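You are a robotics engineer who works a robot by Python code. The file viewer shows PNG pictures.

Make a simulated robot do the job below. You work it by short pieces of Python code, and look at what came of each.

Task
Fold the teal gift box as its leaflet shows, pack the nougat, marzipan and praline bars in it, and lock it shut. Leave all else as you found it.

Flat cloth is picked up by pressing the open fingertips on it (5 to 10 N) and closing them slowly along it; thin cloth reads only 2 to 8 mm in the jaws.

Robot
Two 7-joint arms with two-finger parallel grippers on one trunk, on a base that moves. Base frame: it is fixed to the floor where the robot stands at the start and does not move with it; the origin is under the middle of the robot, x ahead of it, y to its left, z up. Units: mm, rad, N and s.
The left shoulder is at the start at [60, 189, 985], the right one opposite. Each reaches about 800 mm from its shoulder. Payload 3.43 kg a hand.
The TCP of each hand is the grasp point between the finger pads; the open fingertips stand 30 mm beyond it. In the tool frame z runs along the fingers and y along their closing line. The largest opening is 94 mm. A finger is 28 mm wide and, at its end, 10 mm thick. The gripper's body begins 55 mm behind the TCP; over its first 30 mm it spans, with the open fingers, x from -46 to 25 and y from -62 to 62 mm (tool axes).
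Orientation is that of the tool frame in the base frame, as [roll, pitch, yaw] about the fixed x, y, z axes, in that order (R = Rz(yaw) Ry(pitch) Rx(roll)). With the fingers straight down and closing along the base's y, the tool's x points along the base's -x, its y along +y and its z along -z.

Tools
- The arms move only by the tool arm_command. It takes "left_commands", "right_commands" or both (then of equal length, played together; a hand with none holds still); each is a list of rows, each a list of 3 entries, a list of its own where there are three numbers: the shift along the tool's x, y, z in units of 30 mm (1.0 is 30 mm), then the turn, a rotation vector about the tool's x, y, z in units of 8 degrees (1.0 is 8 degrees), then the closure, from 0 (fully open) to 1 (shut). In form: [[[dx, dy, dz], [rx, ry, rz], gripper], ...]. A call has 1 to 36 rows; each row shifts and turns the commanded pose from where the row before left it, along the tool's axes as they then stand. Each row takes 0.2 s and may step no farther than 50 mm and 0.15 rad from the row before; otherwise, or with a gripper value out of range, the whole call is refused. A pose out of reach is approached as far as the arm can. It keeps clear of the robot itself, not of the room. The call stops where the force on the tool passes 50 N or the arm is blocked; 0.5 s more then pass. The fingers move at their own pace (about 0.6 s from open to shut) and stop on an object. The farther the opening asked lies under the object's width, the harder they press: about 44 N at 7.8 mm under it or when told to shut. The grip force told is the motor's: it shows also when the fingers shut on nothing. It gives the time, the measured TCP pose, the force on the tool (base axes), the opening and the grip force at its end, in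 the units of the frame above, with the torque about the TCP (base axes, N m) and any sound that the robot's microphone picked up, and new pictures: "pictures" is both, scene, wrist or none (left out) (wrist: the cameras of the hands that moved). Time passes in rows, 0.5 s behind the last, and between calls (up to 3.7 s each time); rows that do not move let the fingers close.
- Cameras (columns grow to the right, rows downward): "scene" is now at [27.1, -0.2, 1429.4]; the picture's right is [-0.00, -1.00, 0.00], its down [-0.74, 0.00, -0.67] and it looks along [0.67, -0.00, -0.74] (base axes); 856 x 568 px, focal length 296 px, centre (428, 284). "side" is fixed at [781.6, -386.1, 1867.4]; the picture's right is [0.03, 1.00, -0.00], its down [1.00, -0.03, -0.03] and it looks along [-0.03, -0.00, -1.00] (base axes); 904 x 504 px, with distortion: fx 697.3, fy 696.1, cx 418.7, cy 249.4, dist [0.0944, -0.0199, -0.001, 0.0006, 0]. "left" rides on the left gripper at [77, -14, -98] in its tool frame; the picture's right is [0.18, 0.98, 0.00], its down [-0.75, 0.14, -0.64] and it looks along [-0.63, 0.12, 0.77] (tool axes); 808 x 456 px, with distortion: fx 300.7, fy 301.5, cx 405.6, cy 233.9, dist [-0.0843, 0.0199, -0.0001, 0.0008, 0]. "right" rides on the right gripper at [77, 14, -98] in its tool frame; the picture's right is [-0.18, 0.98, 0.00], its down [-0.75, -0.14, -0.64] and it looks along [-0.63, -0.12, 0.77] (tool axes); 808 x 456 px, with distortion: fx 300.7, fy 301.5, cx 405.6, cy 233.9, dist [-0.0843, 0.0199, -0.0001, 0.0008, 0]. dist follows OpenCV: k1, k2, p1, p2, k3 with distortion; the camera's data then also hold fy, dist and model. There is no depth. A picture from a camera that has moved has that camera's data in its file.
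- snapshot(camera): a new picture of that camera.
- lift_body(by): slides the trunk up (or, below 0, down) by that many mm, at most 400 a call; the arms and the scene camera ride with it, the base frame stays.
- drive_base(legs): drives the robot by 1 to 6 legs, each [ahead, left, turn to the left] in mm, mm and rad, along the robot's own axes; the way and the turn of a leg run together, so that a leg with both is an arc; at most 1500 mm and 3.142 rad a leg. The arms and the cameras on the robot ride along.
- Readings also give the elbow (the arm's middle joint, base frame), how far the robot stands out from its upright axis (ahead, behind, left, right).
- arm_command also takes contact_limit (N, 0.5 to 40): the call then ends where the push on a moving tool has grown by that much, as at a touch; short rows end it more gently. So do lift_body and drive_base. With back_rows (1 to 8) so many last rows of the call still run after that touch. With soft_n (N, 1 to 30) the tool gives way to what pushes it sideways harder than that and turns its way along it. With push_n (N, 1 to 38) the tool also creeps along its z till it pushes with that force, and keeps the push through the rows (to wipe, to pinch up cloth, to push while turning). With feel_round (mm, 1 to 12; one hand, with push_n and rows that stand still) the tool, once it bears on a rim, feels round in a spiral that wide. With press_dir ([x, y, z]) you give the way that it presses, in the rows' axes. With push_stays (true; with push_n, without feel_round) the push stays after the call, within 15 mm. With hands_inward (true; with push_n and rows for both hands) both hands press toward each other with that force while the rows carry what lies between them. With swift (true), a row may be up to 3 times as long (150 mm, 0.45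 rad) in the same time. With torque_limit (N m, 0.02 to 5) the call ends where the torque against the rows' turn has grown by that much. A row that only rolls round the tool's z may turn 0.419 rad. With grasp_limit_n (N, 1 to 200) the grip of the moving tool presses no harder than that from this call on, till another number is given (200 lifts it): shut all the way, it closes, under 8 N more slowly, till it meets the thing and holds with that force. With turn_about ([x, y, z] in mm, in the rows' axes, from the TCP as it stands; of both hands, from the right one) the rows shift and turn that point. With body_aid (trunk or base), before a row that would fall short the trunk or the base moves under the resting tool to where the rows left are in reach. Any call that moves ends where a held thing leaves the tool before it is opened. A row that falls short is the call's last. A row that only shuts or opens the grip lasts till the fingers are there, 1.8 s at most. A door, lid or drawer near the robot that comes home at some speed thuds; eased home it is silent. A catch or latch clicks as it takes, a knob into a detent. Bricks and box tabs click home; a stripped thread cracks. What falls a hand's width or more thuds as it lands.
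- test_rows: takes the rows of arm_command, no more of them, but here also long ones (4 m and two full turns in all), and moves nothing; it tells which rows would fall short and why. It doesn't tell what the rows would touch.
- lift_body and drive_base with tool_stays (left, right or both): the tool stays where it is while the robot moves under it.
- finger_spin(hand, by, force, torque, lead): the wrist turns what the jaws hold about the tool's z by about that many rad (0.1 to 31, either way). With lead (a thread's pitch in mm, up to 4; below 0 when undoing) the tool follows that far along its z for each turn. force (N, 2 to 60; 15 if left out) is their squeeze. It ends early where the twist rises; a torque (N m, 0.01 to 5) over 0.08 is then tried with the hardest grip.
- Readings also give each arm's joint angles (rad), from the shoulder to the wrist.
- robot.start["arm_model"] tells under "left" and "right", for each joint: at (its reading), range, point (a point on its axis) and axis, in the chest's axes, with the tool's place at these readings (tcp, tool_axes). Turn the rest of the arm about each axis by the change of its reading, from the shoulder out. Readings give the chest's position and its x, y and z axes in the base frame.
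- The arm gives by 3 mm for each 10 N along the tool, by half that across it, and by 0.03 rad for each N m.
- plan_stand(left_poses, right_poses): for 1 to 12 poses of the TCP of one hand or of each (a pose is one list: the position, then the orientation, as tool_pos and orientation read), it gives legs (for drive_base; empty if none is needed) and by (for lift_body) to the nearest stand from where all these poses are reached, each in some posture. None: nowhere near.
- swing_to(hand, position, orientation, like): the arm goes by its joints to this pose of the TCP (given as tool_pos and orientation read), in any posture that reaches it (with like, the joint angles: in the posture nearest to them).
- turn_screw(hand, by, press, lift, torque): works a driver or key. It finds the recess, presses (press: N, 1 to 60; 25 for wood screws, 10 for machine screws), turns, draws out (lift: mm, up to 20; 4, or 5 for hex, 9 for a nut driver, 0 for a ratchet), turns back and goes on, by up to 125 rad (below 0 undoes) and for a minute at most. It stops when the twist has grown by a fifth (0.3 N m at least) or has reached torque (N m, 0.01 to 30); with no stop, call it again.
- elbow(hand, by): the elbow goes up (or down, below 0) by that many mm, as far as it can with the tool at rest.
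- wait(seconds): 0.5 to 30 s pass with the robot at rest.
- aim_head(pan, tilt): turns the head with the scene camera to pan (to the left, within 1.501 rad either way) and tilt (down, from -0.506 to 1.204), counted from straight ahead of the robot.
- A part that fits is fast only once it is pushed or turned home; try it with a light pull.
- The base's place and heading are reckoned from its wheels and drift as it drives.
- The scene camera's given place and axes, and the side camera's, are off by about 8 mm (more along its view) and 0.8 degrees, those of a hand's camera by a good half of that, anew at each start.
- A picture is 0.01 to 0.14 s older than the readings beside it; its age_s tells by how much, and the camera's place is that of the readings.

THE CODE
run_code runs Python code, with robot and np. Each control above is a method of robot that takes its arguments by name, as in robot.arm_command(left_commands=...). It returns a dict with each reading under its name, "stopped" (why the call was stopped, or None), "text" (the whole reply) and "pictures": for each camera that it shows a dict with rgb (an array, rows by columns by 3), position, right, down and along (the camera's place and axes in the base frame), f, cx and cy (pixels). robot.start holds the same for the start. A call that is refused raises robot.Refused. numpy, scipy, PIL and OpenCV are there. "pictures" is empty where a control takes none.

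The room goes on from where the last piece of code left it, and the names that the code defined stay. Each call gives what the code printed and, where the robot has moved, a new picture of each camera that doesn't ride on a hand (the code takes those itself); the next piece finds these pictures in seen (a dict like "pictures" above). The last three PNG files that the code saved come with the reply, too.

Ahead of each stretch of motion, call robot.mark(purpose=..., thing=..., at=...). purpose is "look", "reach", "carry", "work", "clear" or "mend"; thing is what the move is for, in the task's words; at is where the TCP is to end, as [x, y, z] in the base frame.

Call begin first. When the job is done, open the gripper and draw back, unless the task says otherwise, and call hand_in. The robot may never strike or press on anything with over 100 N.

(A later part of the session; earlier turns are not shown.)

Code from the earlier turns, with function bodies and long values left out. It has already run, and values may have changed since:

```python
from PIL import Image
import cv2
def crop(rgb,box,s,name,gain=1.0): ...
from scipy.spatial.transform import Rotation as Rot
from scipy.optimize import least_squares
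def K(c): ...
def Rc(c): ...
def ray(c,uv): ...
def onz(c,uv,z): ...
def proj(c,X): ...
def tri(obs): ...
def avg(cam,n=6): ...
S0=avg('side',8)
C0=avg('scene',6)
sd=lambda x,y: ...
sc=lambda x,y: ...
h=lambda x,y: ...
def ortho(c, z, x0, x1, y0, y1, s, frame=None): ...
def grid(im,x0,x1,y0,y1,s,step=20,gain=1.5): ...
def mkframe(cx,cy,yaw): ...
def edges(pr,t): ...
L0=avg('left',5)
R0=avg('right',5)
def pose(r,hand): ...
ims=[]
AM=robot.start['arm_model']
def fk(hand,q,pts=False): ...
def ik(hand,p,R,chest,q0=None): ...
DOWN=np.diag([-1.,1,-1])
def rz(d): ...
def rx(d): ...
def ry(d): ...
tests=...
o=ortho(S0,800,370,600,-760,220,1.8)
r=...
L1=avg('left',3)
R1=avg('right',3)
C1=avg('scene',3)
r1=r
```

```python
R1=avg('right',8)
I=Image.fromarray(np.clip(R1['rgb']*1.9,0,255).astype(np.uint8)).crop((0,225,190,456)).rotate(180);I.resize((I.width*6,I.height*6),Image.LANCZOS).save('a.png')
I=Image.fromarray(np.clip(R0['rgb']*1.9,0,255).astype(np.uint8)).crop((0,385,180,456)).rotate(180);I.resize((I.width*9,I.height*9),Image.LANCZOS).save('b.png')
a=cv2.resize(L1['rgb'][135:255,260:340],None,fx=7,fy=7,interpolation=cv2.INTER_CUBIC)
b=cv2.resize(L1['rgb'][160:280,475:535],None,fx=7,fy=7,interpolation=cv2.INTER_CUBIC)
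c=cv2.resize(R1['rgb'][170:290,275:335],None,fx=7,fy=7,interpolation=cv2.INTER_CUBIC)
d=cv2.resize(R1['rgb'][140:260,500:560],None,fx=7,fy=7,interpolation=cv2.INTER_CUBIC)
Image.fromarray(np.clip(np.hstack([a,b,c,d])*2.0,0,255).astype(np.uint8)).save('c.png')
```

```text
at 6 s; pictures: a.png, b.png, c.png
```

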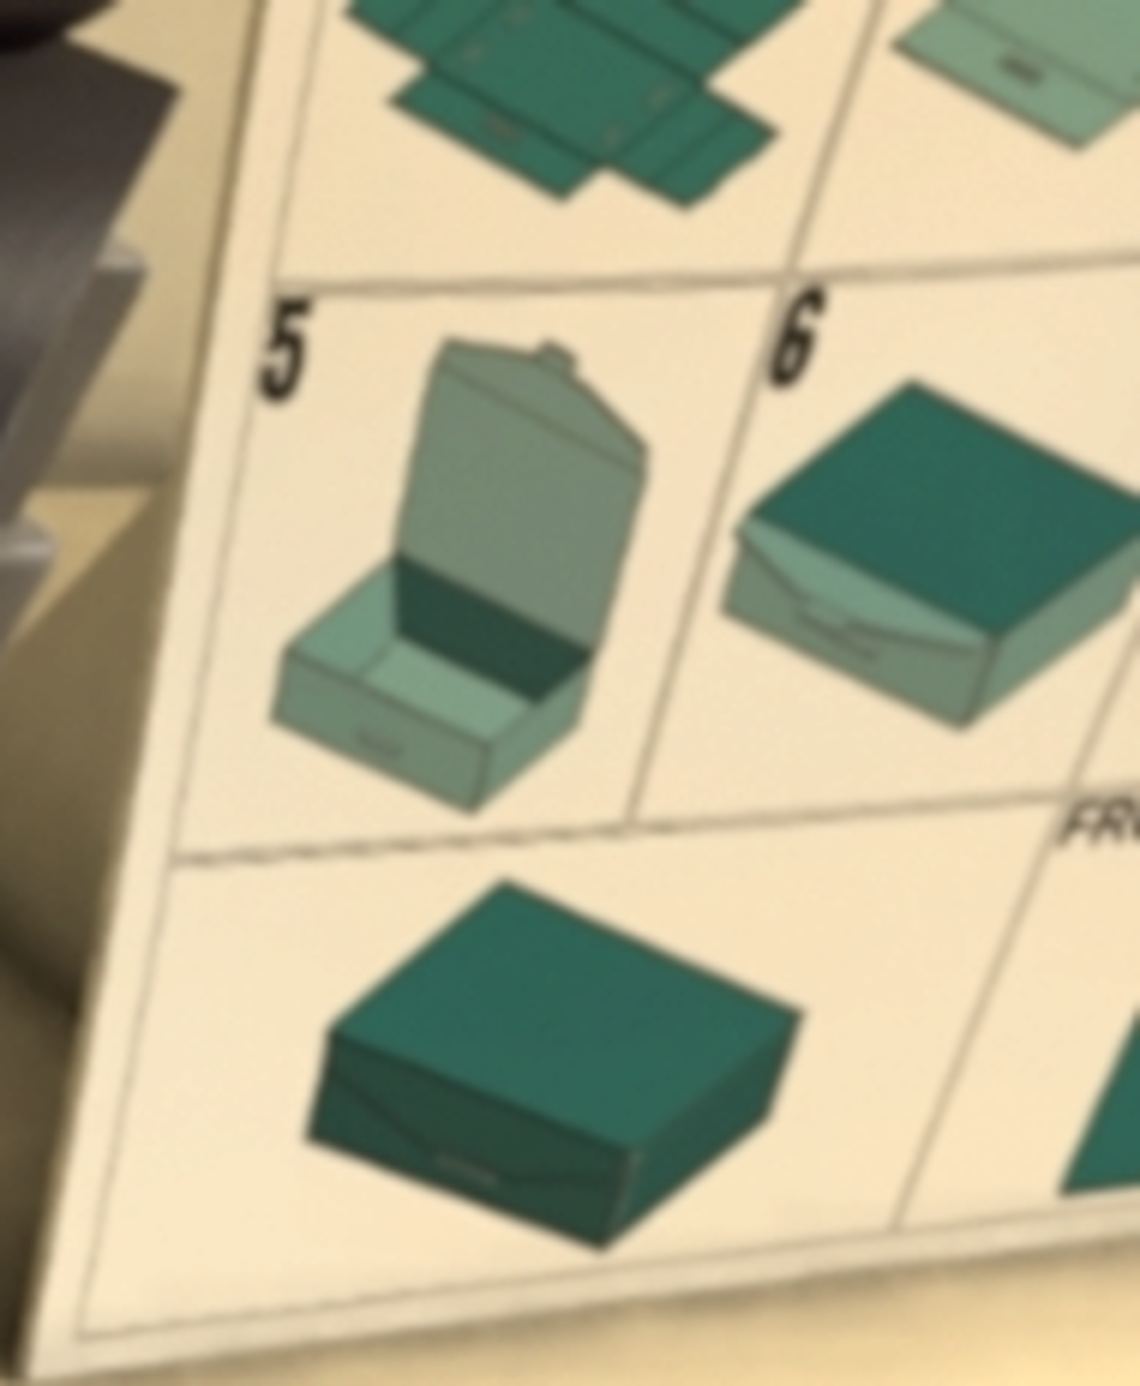

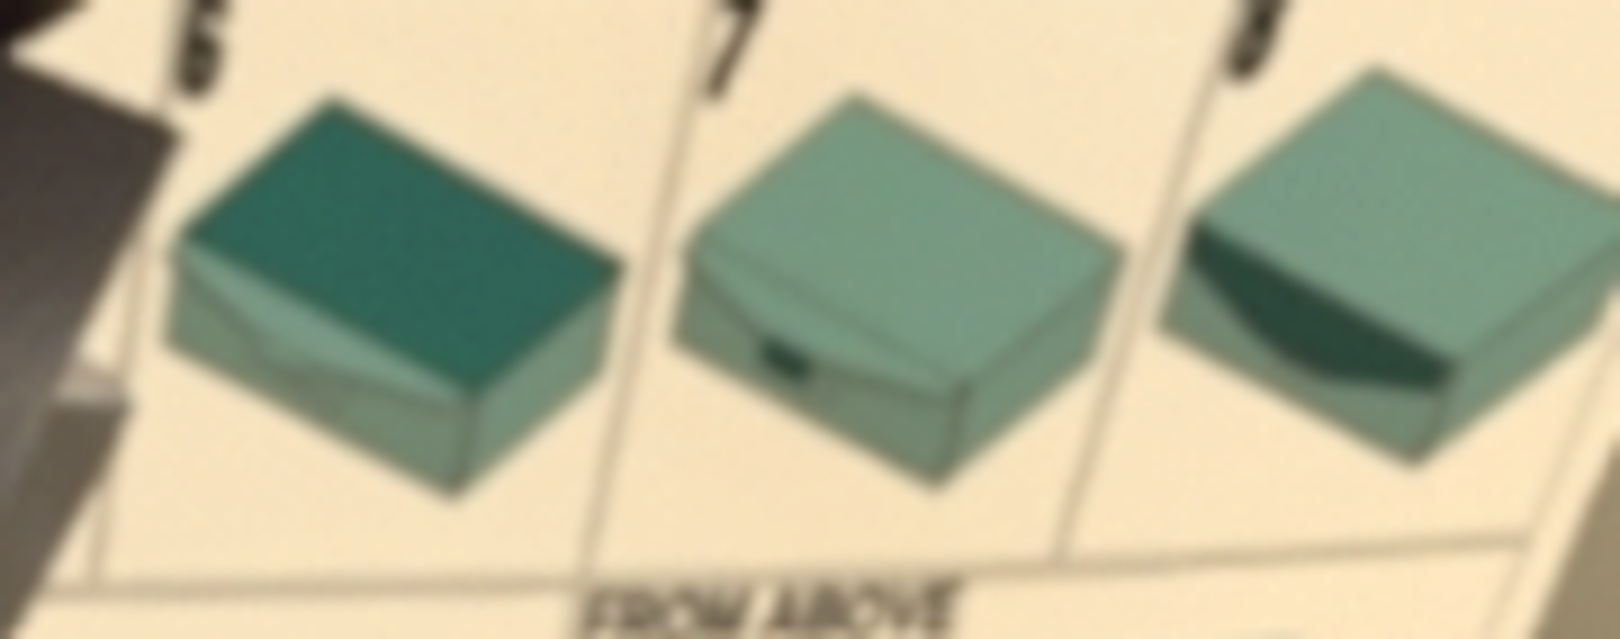

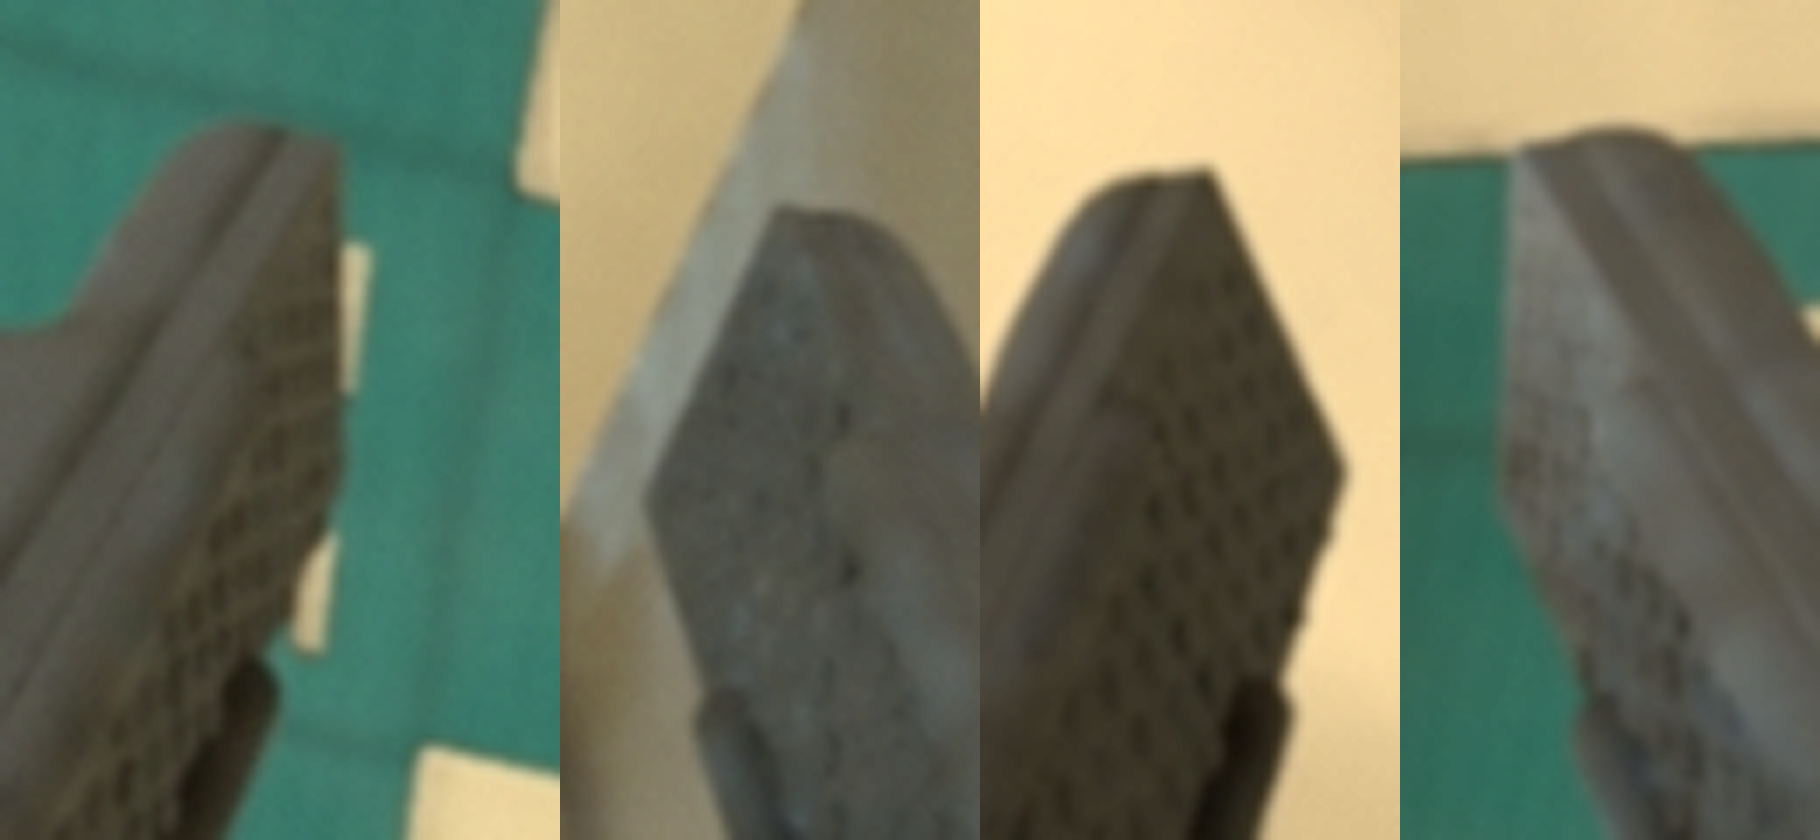

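```python
from scipy.ndimage import map_coordinates
half=[(-101.75,0),(-101.75,100.7),(-53.5,100.7),(-53.5,147.25),(-50.7,196.6),(-37,196.6),(-35.5,199.25),(-16.5,199.25),(-15,196.6),(15,196.6),(16.5,199.25),(35.5,199.25),(37,196.6),(50.7,196.6),(53.5,147.25),(53.5,100.7),(104,100.7),(106,102.6),(216,102.6),(232.5,96.5),(250,29),(250,18.2),(256,18.2),(261,14),(261,0)]
OUT=half+[(x,-y) for x,y in half[::-1][1:]]
SEG=[(OUT[i],OUT[i+1]) for i in range(len(OUT)-1)]
def samples(segs,step=5,m=3.5):
    out=[]
    for a,b in segs:
        a=np.array(a,float);b=np.array(b,float);L=np.linalg.norm(b-a)
        if L<2*m+1: continue
        d=(b-a)/L
        for t in np.arange(m,L-m+.01,step): out.append((a+d*t,np.array([-d[1],d[0]])))
    return out
SM=samples(SEG)
def adj(c,d):
    c2=dict(c);R=Rc(c);U,_,Vt=np.linalg.svd(R);R=U@Vt
    c2['position']=np.array(c['position'])+R.T@d[:3]
    R2=Rot.from_rotvec(d[3:6]).as_matrix().T@R
    c2['right'],c2['down'],c2['along']=R2;return c2
CI=dict(left=0,right=1,scene=2,side=3)
def unpack(x): return dict(cam=x[:24].reshape(4,6),box=x[24:29],odo=x[29:32],fin=x[32:35],bias=x[35:39])
def boxw(b,P2):
    P2=np.atleast_2d(P2)*b[4];c,s=np.cos(b[2]),np.sin(b[2])
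    return np.stack([b[0]+c*P2[:,0]-s*P2[:,1],b[1]+s*P2[:,0]+c*P2[:,1],np.full(len(P2),b[3])],1)
def vproj(u,v,P2):
    name,c,old=v;W=boxw(u['box'],P2)
    if old: W=W@Rot.from_euler('z',u['odo'][2]).as_matrix().T+np.r_[u['odo'][:2],0]
    return proj(adj(c,u['cam'][CI[name]]),W)
VIEWS=[('left',L0,1),('right',R0,1),('scene',C0,1),('side',S0,0),('left',L1,0),('right',R1,0),('scene',C1,0)]
FIN=[('left',L1,pose(r1,'left'),[(1,-1,308.3,154.6),(-1,-1,308.6,206.7),(1,1,505.7,188.9),(-1,1,486.4,231.4)]),
     ('right',R1,pose(r1,'right'),[(1,-1,307.7,193.1),(-1,-1,327.1,236.7),(1,1,515.6,161),(-1,1,513.9,211.7)])]
MAN=[(3,(-101.75,-100.7),sd(283,343)),(3,(-101.75,100.7),sd(678,372)),(3,(-50.7,-196.6),sd(89,429)),(3,(50.7,196.6),sd(850,680)),
(0,(-101.75,-100.7),h(275,435)),(0,(-101.75,100.7),h(607,509)),(0,(-50.7,196.6),h(739,589)),(1,(-101.75,-100.7),h(892,585)),(1,(-50.7,-196.6),h(758,636)),
(2,(-101.75,-100.7),sc(773,551)),(2,(-101.75,100.7),sc(428,527)),(2,(50.7,196.6),sc(318,340)),
(4,(-101.75,-100.7),h(207,100)),(4,(-101.75,100.7),h(683,229)),(4,(-50.7,196.6),h(848,378)),(4,(50.7,196.6),h(796,513)),(4,(50.7,-196.6),h(109,356)),
(5,(-101.75,-100.7),h(932,330)),(5,(-101.75,100.7),h(1353,310)),(5,(-50.7,196.6),h(1482,392)),(5,(50.7,-196.6),h(767,559)),(5,(-50.7,-196.6),h(744,430)),
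(6,(-101.75,100.7),(387,350)),(6,(-101.75,-100.7),(468,357))]
x0=np.r_[np.zeros(24),669.3,-51,np.radians(-6.5),781,1,0,0,0,13.5,47,30,np.zeros(4)]
sig=np.r_[[3,3,3,.006,.006,.006]*2,[5,5,9,.01,.01,.01]*2,50,50,.2,30,.03,3,3,.004,.7,1,1,[.4]*4]
EXTRA=[]
def resid(x,E):
    u=unpack(x);r=[(x-x0)/sig]
    if E is None:
        for vi,p2,uv in MAN: r.append((vproj(u,VIEWS[vi],p2)[0]-uv)/1.0)
    else:
        for v,(p2,uv,n) in zip(VIEWS,E):
            if len(p2): r.append((((vproj(u,v,p2)-uv)*n).sum(1)+u['bias'][CI[v[0]]])/0.7)
    for name,c,(p,R),ob in FIN:
        cc=adj(c,u['cam'][CI[name]])
        for sx,sy,a,b in ob: r.append((proj(cc,p+R@np.array([sx*u['fin'][0],sy*u['fin'][1],u['fin'][2]]))[0]-(a,b))/0.8)
    for e in EXTRA: r.append(np.atleast_1d(e(u)))
    return np.concatenate(r)
def findedges(x,w=4):
    u=unpack(x);E=[]
    for v in VIEWS:
        im=v[1]['rgb'].astype(float);p2=np.array([s[0] for s in SM]);nn=np.array([s[1] for s in SM])
        a=vproj(u,v,p2);t=vproj(u,v,p2+np.stack([nn[:,1],-nn[:,0]],1))-a;o=vproj(u,v,p2+nn)-a
        n=np.stack([-t[:,1],t[:,0]],1);n/=np.linalg.norm(n,axis=1)[:,None];n*=np.sign((n*o).sum(1))[:,None]
        ts=np.arange(-w,w+.01,.25);keep=[];uv=[]
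        for i in range(len(a)):
            q=a[i]+ts[:,None]*n[i]
            if q.min()<1 or q[:,0].max()>im.shape[1]-2 or q[:,1].max()>im.shape[0]-2: continue
            pr=np.stack([map_coordinates(im[...,k],[q[:,1],q[:,0]],order=1) for k in range(3)],1)
            i0=pr[:3].mean(0);o0=pr[-3:].mean(0)
            if not(i0[1]>1.5*i0[0] and o0[0]>85 and o0[0]>1.25*o0[2] and o0[1]>.8*o0[0]): continue
            mid=(i0[0]+o0[0])/2;k=np.argmax(pr[:,0]>mid)
            tt=ts[k-1]+.25*(mid-pr[k-1,0])/(pr[k,0]-pr[k-1,0]);keep.append(i);uv.append(a[i]+tt*n[i])
        E.append((p2[keep],np.array(uv),n[keep]))
    return E
def solve(x):
    for it in range(2):
        E=findedges(x);s=least_squares(resid,x,args=(E,),x_scale=sig,loss='soft_l1');x=s.x
    cov=np.linalg.inv(s.jac.T@s.jac);u=unpack(x)
    print([len(e[0]) for e in E],'rms',np.sqrt((s.fun**2).mean()))
    print('cam',np.c_[u['cam'][:,:3],np.degrees(u['cam'][:,3:])]);print('box',u['box'][[0,1,3]],np.degrees(u['box'][2]),u['box'][4],'sd',np.sqrt(np.diag(cov))[24:29],'odo',u['odo'],'fin',u['fin'],u['bias'])
    return x
X=least_squares(resid,x0,args=(None,),x_scale=sig).x
X=solve(X)
```

```text
[97, 57, 198, 252, 195, 163, 164] rms 0.33166025944922944
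cam [[ -0.6   -2.81  -3.93   0.78   0.33  -0.55]
 [ -2.62  -7.55   4.06  -0.09   0.    -0.82]
 [  9.82   0.9  -18.16   0.38  -0.5   -0.06]
 [  2.12   2.33  -9.09  -0.2   -0.02  -0.84]]
box [670.04 -47.86 780.88] -5.724424443594167 1.006578311425297 sd [2.09 0.31 0.   3.11 0.  ] odo [ 1.08 -0.75  0.  ] fin [13.8  48.27 29.76] [-0.19  0.37 -0.01  0.11]
at 6 s; pictures: none, as the robot has not moved
```

```python
from scipy.spatial.transform import Slerp
from scipy.interpolate import PchipInterpolator
HANDS=('left','right');CMD={};LAST=[r1]
def sync(r,hands=HANDS):
    for hd in hands:
        p,R=pose(r,hd);CMD[hd]=(p,R,CMD[hd][2] if hd in CMD else 94.)
sync(r1)
def rows(hd,wps):
    p,R,g=CMD[hd];out=[]
    for p2,R2,g2 in wps:
        out.append([(R.T@(p2-p)/30).tolist(),(np.degrees(Rot.from_matrix(R.T@R2).as_rotvec())/8).tolist(),float(np.clip(1-g2/94,0,1))]);p,R=p2,R2
    return out
def path(hd,keys,n=None,v=32,w=.11,start=None,ease=True):
    ks=[start or CMD[hd]]+list(keys)
    d=[max(np.linalg.norm(b[0]-a[0])/v,Rot.from_matrix(a[1].T@b[1]).magnitude()/w,.05) for a,b in zip(ks,ks[1:])]
    t=np.r_[0,np.cumsum(d)]
    if n is None: n=max(2,int(np.ceil(t[-1]*1.1)))
    s=np.arange(1,n+1)/n
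    if ease: s=s-.3*np.sin(2*np.pi*s)/(2*np.pi)
    s=np.clip(s*t[-1],0,t[-1])
    Pp=PchipInterpolator(t,np.array([k[0] for k in ks]))(s);Rr=Slerp(t,Rot.from_matrix([k[1] for k in ks]))(s).as_matrix();G=np.interp(s,t,[k[2] for k in ks])
    return list(zip(Pp,Rr,G))
def both(kl,kr,**k):
    n=max(len(path('left',kl,**k)),len(path('right',kr,**k)));k['n']=n
    return dict(left=path('left',kl,**k),right=path('right',kr,**k))
def show(r):
    for hd in HANDS:
        p,R=pose(r,hd)
        print(hd,'box',tob(p),'err',BR.T@(p-CMD[hd][0]),'rot',np.degrees(Rot.from_matrix(R@CMD[hd][1].T).as_rotvec()),'F',BR.T@np.array(r[hd+'_force']),'T',r[hd+'_wrist_torque'],'w',r[hd+'_gripper_width'],r[hd+'_grasp_force'])
    print([l for l in r['text'].split('\n') if not l.startswith(('left_','right_','trunk','robot x','stands','chest','head'))])
def go(left=None,right=None,test=False,**kw):
    a={}
    if left is not None and right is not None:
        n=max(len(left),len(right));left=list(left)+[left[-1]]*(n-len(left));right=list(right)+[right[-1]]*(n-len(right))
    W=dict(left=left,right=right)
    for hd in HANDS:
        if W[hd] is not None: a[hd+'_commands']=rows(hd,W[hd])
    if test: t=robot.test_rows(**a);print(t['text']);return t
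    r=robot.arm_command(**a,**kw);LAST[0]=r
    for hd in HANDS:
        if W[hd] is not None: CMD[hd]=W[hd][-1]
    show(r)
    if r['stopped']: sync(r,[hd for hd in HANDS if W[hd] is not None])
    return r
def setbox(x,y,yaw,z):
    global BO,BR
    BO=np.array([x,y,z]);BR=rz(yaw)
tow=lambda p:BO+BR@np.array(p,float)
tob=lambda p:BR.T@(np.array(p,float)-BO)
def at(pb,Rb,g,tp=(0,0,30)):
    R=BR@Rb@DOWN
    return (tow(pb)-R@np.array(tp,float),R,g)
u=unpack(X);setbox(u['box'][0],u['box'][1],np.degrees(u['box'][2]),779.5)
kl=[at((26,208,60),rx(-3.5),50,(0,25,30)),at((26,208,20),rx(-3.5),50,(0,25,30))]
kr=[at((26,-208,60),rx(3.5),50,(0,-25,30)),at((26,-208,20),rx(3.5),50,(0,-25,30))]
print(kl[-1][1][:,2],kr[-1][1][:,2])
robot.mark(purpose='reach',thing='side flaps of the teal gift box',at=kr[-1][0].tolist())
r=robot.lift_body(by=150,tool_stays='both');show(r);sync(r);print(r['chest position'])
W=both(kl,kr);go(**W,test=True)
```

```text
[-0.01 -0.06 -1.  ] [ 0.01  0.06 -1.  ]
left box [-122.28  155.64  174.8 ] err [-0.1  -0.01 -0.4 ] rot [0. 0. 0.] F [-1.16  0.59  0.9 ] T [0.02, -0.02, 0.0] w 94.3 0.0
right box [-154.85 -149.03  167.4 ] err [ 0.19  0.12 -0.4 ] rot [0. 0. 0.] F [ 0.41  0.95 -0.6 ] T [-0.01, -0.01, 0.06] w 94.1 0.0
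['time: 9.2', 'stops so far: 1']
[182.7, -36.4, 1130.3]
every row is in reach
at 9 s; pictures: scene, side
```

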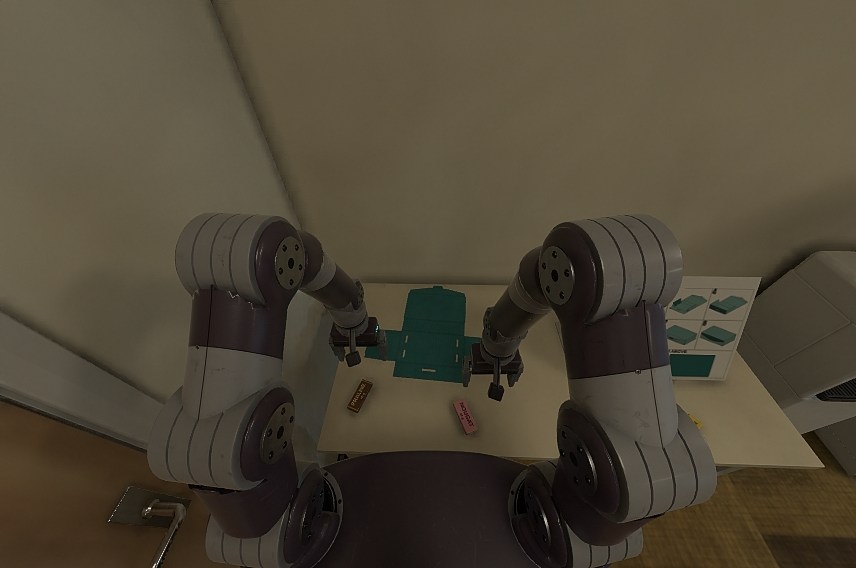

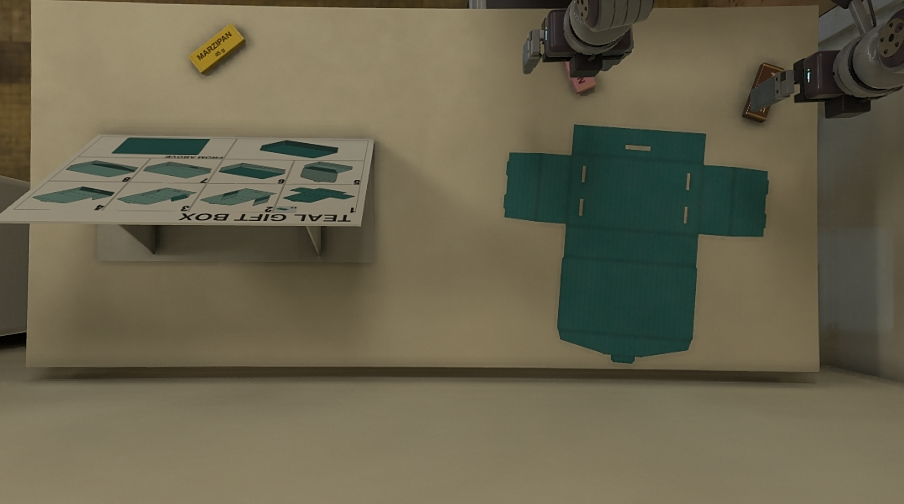

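```python
r=go(**W);r2=r
L2=avg('left',3);R2=avg('right',3);C2=avg('scene',3)
VIEWS+=[('left',L2,0),('right',R2,0),('scene',C2,0)]
X=solve(X);X=solve(X)
crop(L2['rgb'],(0,0,808,456),2,'a.png',1.3)
crop(R2['rgb'],(0,0,808,456),2,'b.png',1.3)
```

```text
left box [ 26.27 186.61  53.6 ] err [0.27 1.74 2.13] rot [0.15 0.1  0.48] F [ 0.14 -0.39  0.1 ] T [-0.02, 0.01, 0.02] w 50.1 0.0
right box [  25.53 -183.91   52.1 ] err [-0.47  0.97  0.63] rot [-0.18  0.19  0.08] F [ 0.32 -0.17 -0.1 ] T [0.0, 0.0, 0.04] w 50.0 0.1
['time: 12.1', "left joints allow a turn about the tool's z of: [2.793, -3.142]", "right joints allow a turn about the tool's z of: [2.967, -2.967]", 'stops so far: 1']
[97, 57, 200, 252, 195, 164, 164, 60, 37, 129] rms 0.3786072341978453
cam [[ -0.75  -2.7   -9.4    0.66   0.3   -0.5 ]
 [ -2.53  -7.12  -0.66  -0.15   0.    -0.75]
 [ 10.61   0.95 -21.09   0.44  -0.53   0.08]
 [  3.59  -0.8   -8.51  -0.1   -0.02  -0.75]]
box [666.27 -47.92 786.69] -5.828959953098707 1.000823410381097 sd [0.91 0.26 0.   1.46 0.  ] odo [ 0.41 -0.72  0.  ] fin [14.3  49.92 29.78] [-0.04  0.39  0.02  0.13]
[97, 57, 200, 252, 195, 164, 164, 59, 37, 129] rms 0.37931855581489726
cam [[ -0.74  -2.69  -9.45   0.66   0.3   -0.49]
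 [ -2.53  -7.12  -0.71  -0.15   0.    -0.75]
 [ 10.61   0.94 -21.15   0.44  -0.53   0.08]
 [  3.58  -0.82  -8.53  -0.1   -0.02  -0.75]]
box [666.24 -47.94 786.74] -5.831218762086175 1.0008010080996756 sd [0.91 0.26 0.   1.46 0.  ] odo [ 0.41 -0.72  0.  ] fin [14.3  49.93 29.78] [-0.04  0.39  0.02  0.13]
at 12 s; pictures: scene, side, a.png, b.png
```

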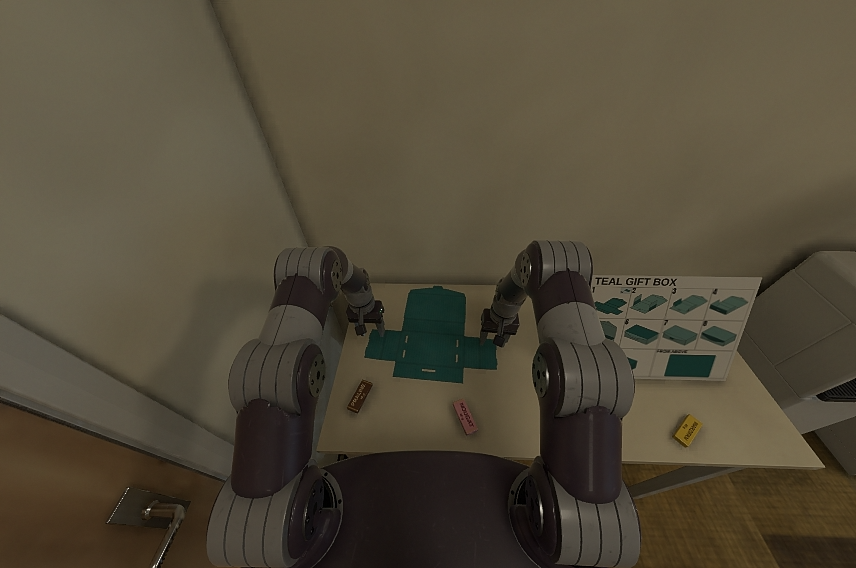

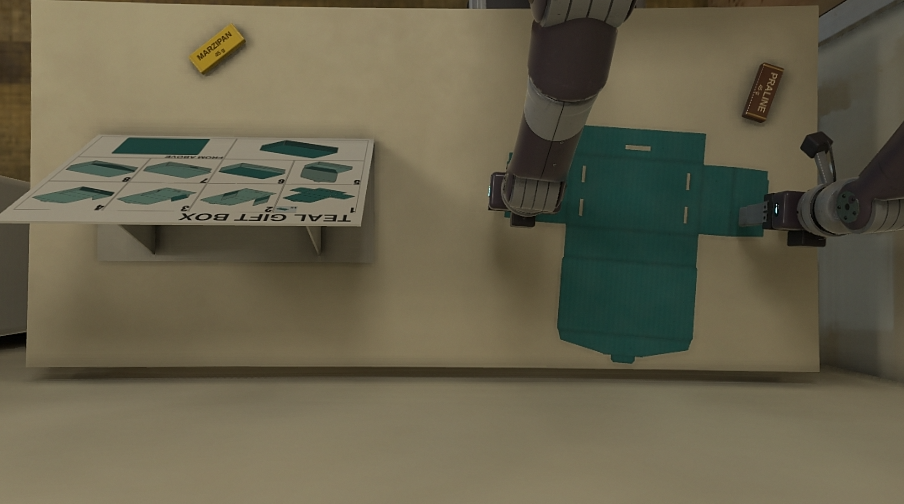

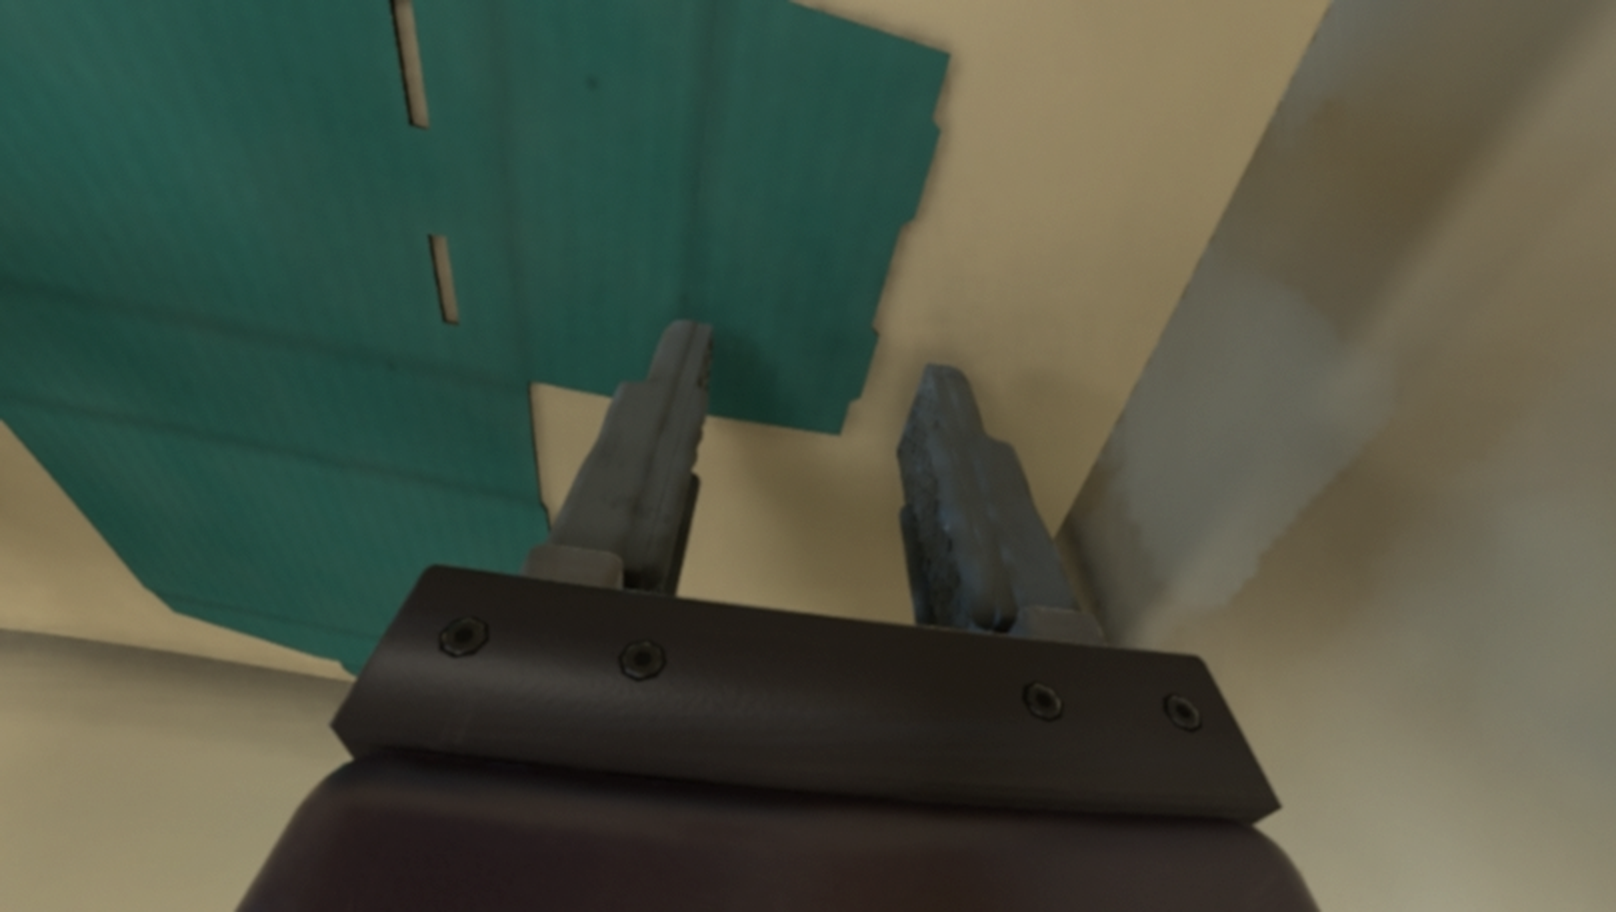

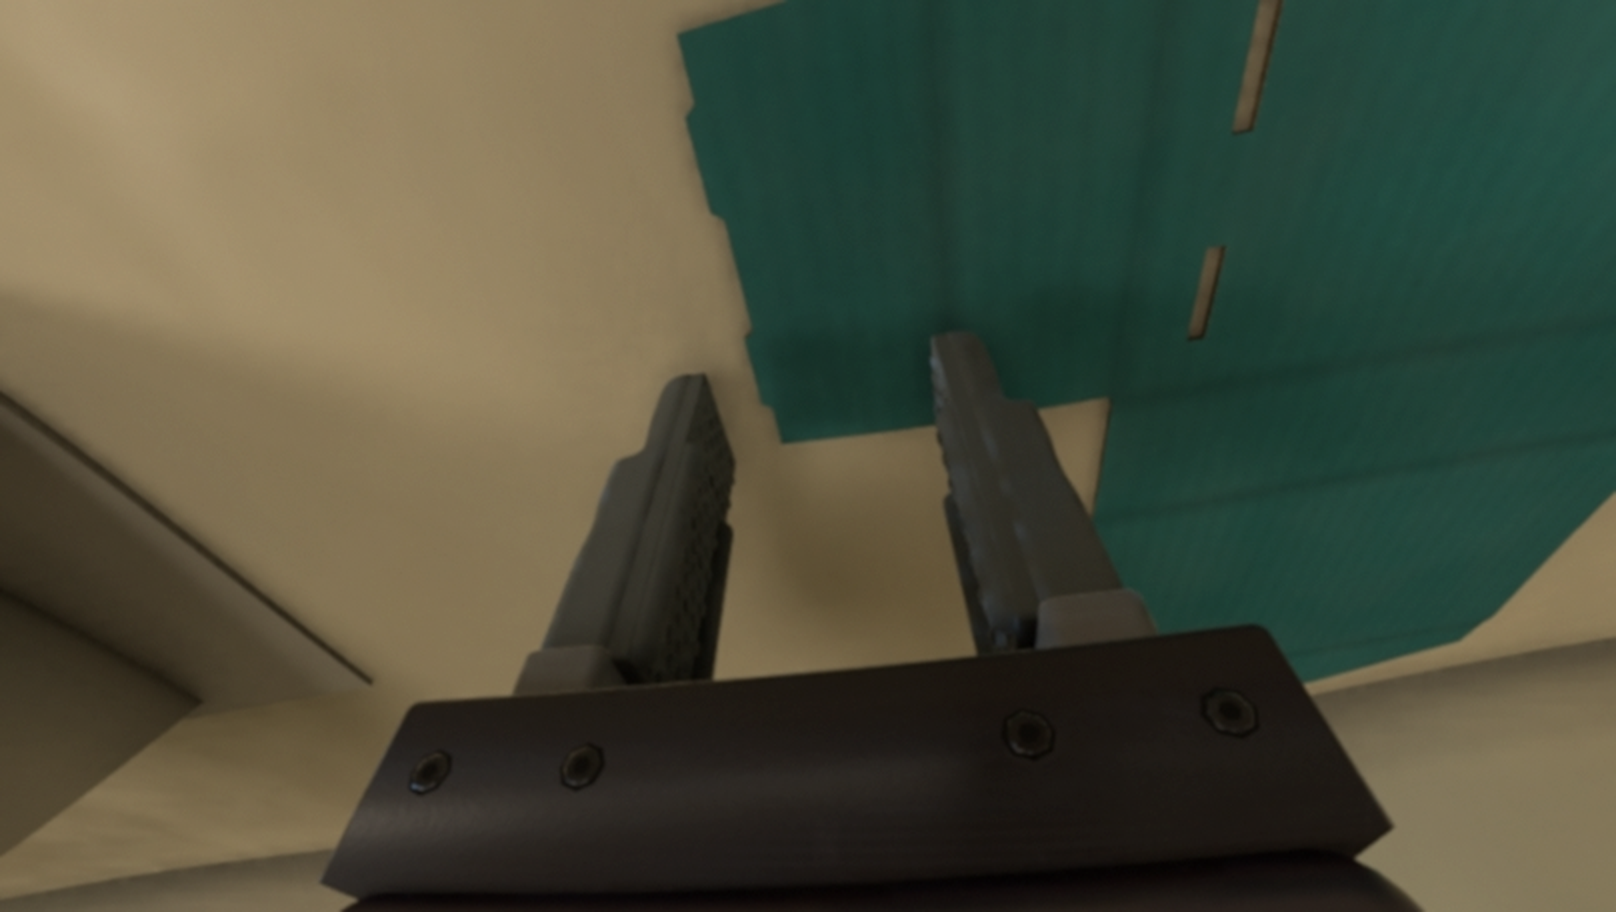

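```python
def finobs(name,c,r,ob):
    p,R=pose(r,name);w=r[name+'_gripper_width']
    def e(u):
        cc=adj(c,u['cam'][CI[name]])
        return np.concatenate([(proj(cc,p+R@np.array([sx*u['fin'][0],sy*(u['fin'][1]-47.1+w/2),u['fin'][2]]))[0]-h(a,b))/0.6 for sx,sy,a,b in ob])
    return e
EXTRA+=[finobs('left',L2,r2,[(1,-1,713,325),(1,1,927,364),(-1,1,897,452)]),finobs('right',R2,r2,[(1,-1,705,373),(-1,-1,735,464),(1,1,931,337)])]
X=solve(X);u=unpack(X);setbox(u['box'][0],u['box'][1],np.degrees(u['box'][2]),u['box'][3]-1.5)
SG=dict(left=1,right=-1)
def side(hd,y,z,tilt=3.5,g=50,x=26):
    s=SG[hd];return at((x,s*y,z),rx(-s*tilt),g,(0,s*(g/2+1),30))
def tip(r,hd,sy):
    p,R=pose(r,hd);return tob(p+R@np.array([0,sy*(r[hd+'_gripper_width']/2+1),30]))
print(tip(r,'left',1),tip(r,'right',-1))
robot.mark(purpose='reach',thing='side flaps of the teal gift box',at=side('right',204,0)[0].tolist())
zs=[11,7,4,2.5,1.5,.7,0,-.7,-1.4,-2.1,-2.8,-3.5,-4.2,-5,-6]
r=go(left=[side('left',203,z-1.5) for z in zs],right=[side('right',205,z) for z in zs],contact_limit=3)
print(tip(r,'left',1),tip(r,'right',-1))
```

```text
[97, 57, 200, 252, 195, 164, 164, 60, 37, 129] rms 0.43873637011735256
cam [[  0.04  -2.38  -6.32   0.7    0.22  -0.45]
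 [ -1.74  -7.63   1.98  -0.17   0.    -0.7 ]
 [  9.51   1.19 -18.39   0.44  -0.49   0.12]
 [  3.84   0.03  -6.88  -0.13  -0.01  -0.68]]
box [667.93 -47.32 784.53] -5.891326327446314 1.0012999958830793 sd [0.82 0.28 0.   1.47 0.  ] odo [ 0.34 -1.01  0.  ] fin [13.96 48.48 29.42] [-0.06  0.39  0.01  0.12]
[ 27.56 210.62  18.6 ] [  28.23 -208.38   17.13]
left box [ 26.05 177.94  28.67] err [ 0.05 -0.94  4.64] rot [ 0.2  -0.02 -0.1 ] F [0.29 0.13 0.  ] T [0.01, 0.02, -0.07] w 50.1 0.0
right box [  24.75 -180.69   30.27] err [-1.25  0.19  4.74] rot [-0.12  0.19  0.19] F [-0.1  -0.01 -0.4 ] T [0.02, -0.02, 0.02] w 50.0 0.1
['time: 15.5', "left joints allow a turn about the tool's z of: [2.793, -3.142]", "right joints allow a turn about the tool's z of: [2.967, -2.967]", 'stops so far: 1', "stopped in row 14 (left hand): the force on the tool changed by as much as was asked; the commanded pose now lies on the row's line, as far along as the tool got"]
[ 26.09 202.22  -2.78] [  24.73 -204.89   -1.2 ]
at 16 s; pictures: scene, side
```

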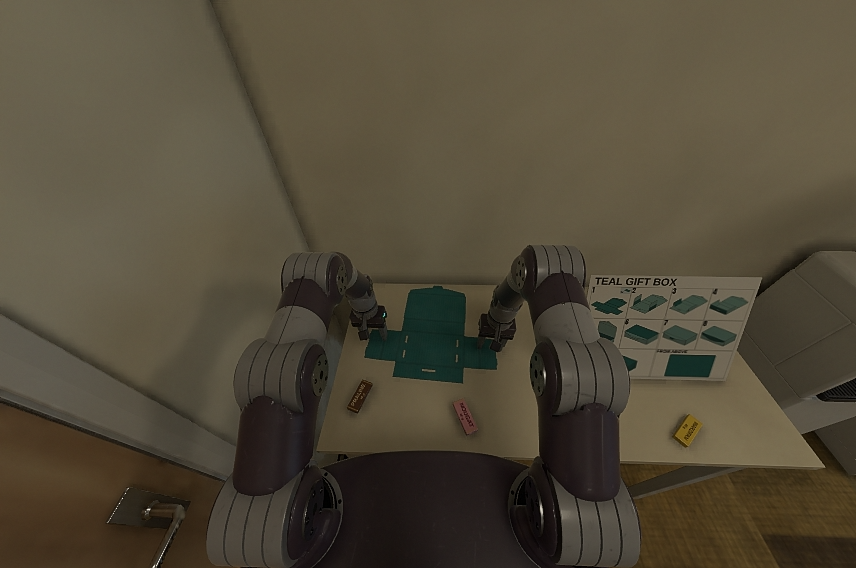

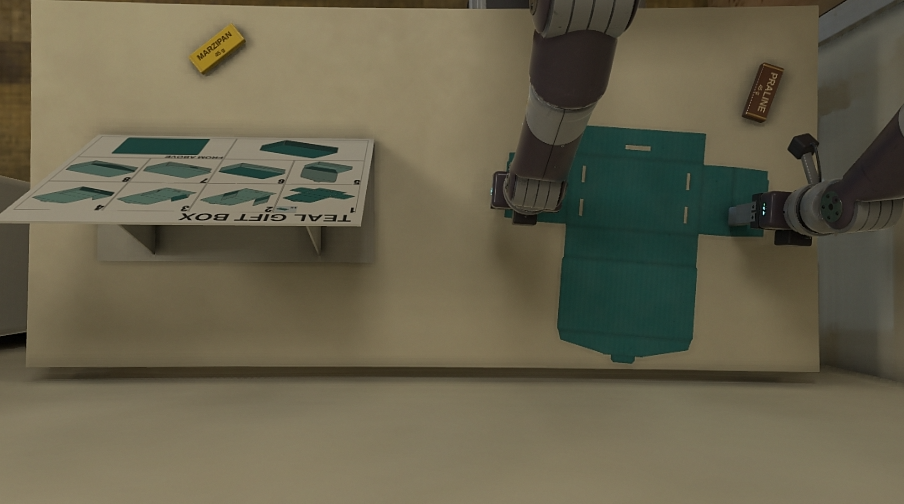

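```python
EXTRA.append(lambda u:np.full(30,(u['box'][3]-781.6)/1.0))
X=solve(X);u=unpack(X);setbox(u['box'][0],u['box'][1],np.degrees(u['box'][2]),780.0)
print(tip(r,'left',1),tip(r,'right',-1))
r=go(left=[side('left',202,-.8)]*5,right=[side('right',202,.5)]+[side('right',202,-.8)]*4)
print(tip(r,'left',1),tip(r,'right',-1))
def wr(box=(250,80,570,320),s=3,gain=1.5,n=2):
    global Lc,Rcam
    Lc=avg('left',n);Rcam=avg('right',n)
    ims=[cv2.resize(c['rgb'][box[1]:box[3],box[0]:box[2]],None,fx=s,fy=s,interpolation=cv2.INTER_CUBIC) for c in (Rcam,Lc)]
    Image.fromarray(np.clip(np.hstack(ims)*gain,0,255).astype(np.uint8)).save('a.png')
wr((320,130,500,270),5)
```

```text
[97, 57, 200, 252, 195, 164, 164, 60, 38, 129] rms 0.44068862772117984
cam [[  0.02  -3.32  -3.21   0.72   0.17  -0.45]
 [ -1.62  -8.6    4.77  -0.16  -0.01  -0.71]
 [  9.68   2.25 -15.42   0.43  -0.49   0.11]
 [  3.82   0.74  -3.91  -0.15  -0.01  -0.68]]
box [668.99 -47.45 781.65] -5.886987642017444 1.0011478965188414 sd [0.61 0.24 0.   0.18 0.  ] odo [ 0.31 -1.08  0.  ] fin [13.78 48.01 30.56] [-0.04  0.41  0.01  0.12]
[ 25.04 202.24   0.25] [  23.65 -204.87    1.83]
left box [ 25.18 178.08  31.8 ] err [-0.82  0.2   1.07] rot [-0.01  0.17  0.18] F [-3.15  0.28  4.3 ] T [0.18, 0.04, 0.09] w 50.1 0.0
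right box [  25.78 -176.83   31.7 ] err [-0.22  1.05  0.97] rot [-0.21 -0.04 -0.34] F [-0.14 -2.53  4.9 ] T [-0.24, 0.08, 0.0] w 49.9 1.0
['time: 16.6', "left joints allow a turn about the tool's z of: [2.793, -3.142]", "right joints allow a turn about the tool's z of: [2.967, -2.967]", 'stops so far: 1']
[ 25.01 202.23   0.25] [  25.67 -201.01    0.26]
at 17 s; pictures: scene, side, a.png
```

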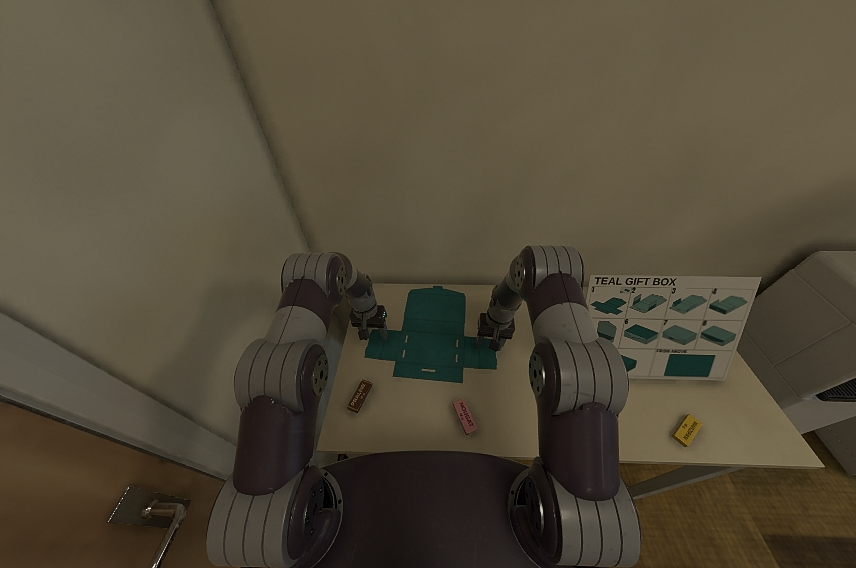

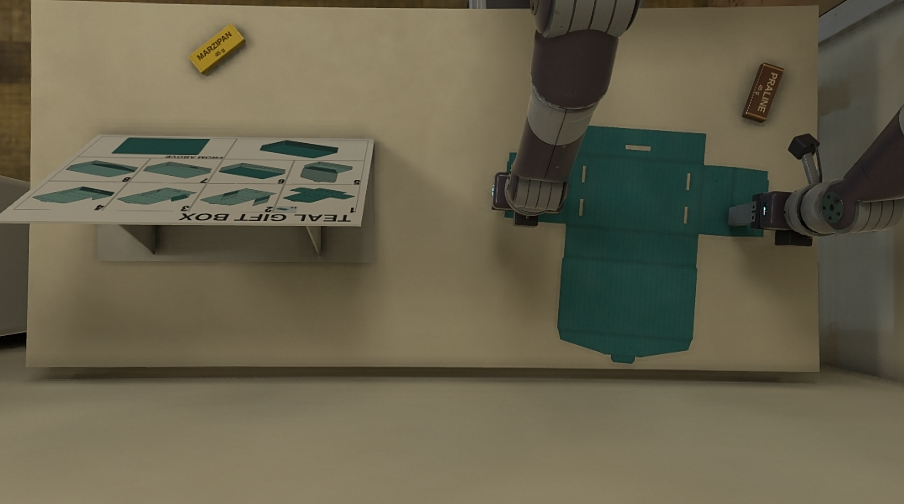

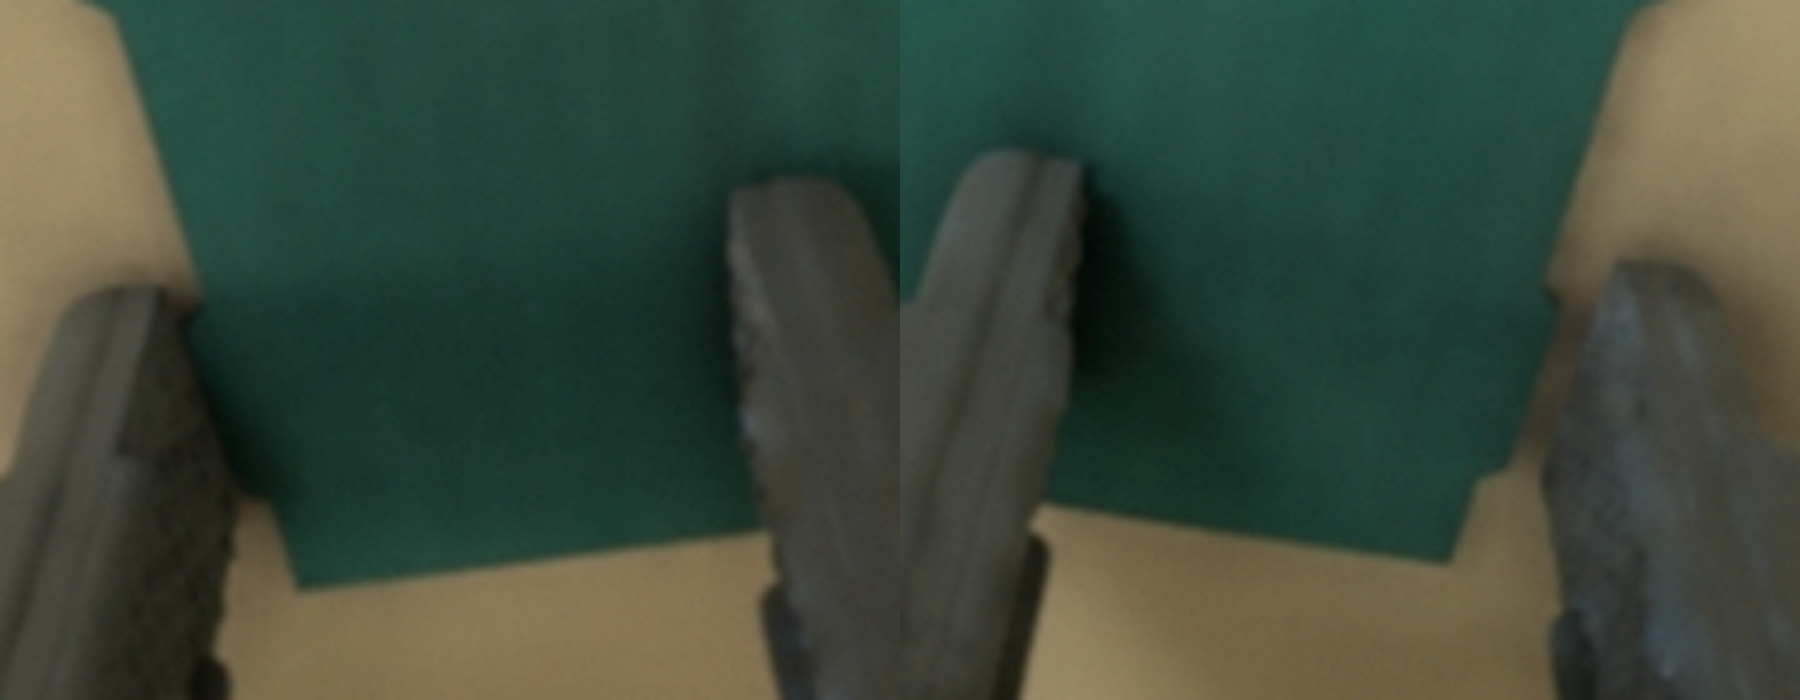

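```python
robot.mark(purpose='work',thing='side walls of the teal gift box',at=side('left',198,0)[0].tolist())
r=go(left=[side('left',y,-.3,x=25.3) for y in (200.5,199.3,198.4,197.8,197.8,197.8,197.8)],right=[side('right',y,-.3) for y in (202,201.8,201.5,201.3,201.3,201.3,201.3)])
print(tip(r,'left',1),tip(r,'right',-1))
wr((320,130,500,270),5)
```

```text
left box [ 27.08 176.26  32.  ] err [1.78 2.58 0.77] rot [ 0.08 -0.07  0.12] F [-0.03  4.22  2.7 ] T [0.2, -0.01, 0.02] w 50.6 1.3
right box [  25.76 -176.63   31.8 ] err [-0.24  0.55  0.57] rot [-0.04 -0.11 -0.28] F [ 0.14 -2.3   1.4 ] T [-0.18, 0.05, 0.03] w 50.0 1.3
['time: 18.1', "left joints allow a turn about the tool's z of: [2.793, -3.142]", "right joints allow a turn about the tool's z of: [2.967, -2.967]", 'stops so far: 1']
[ 27.05 200.73   0.49] [  25.71 -200.77    0.28]
at 18 s; pictures: scene, side, a.png
```

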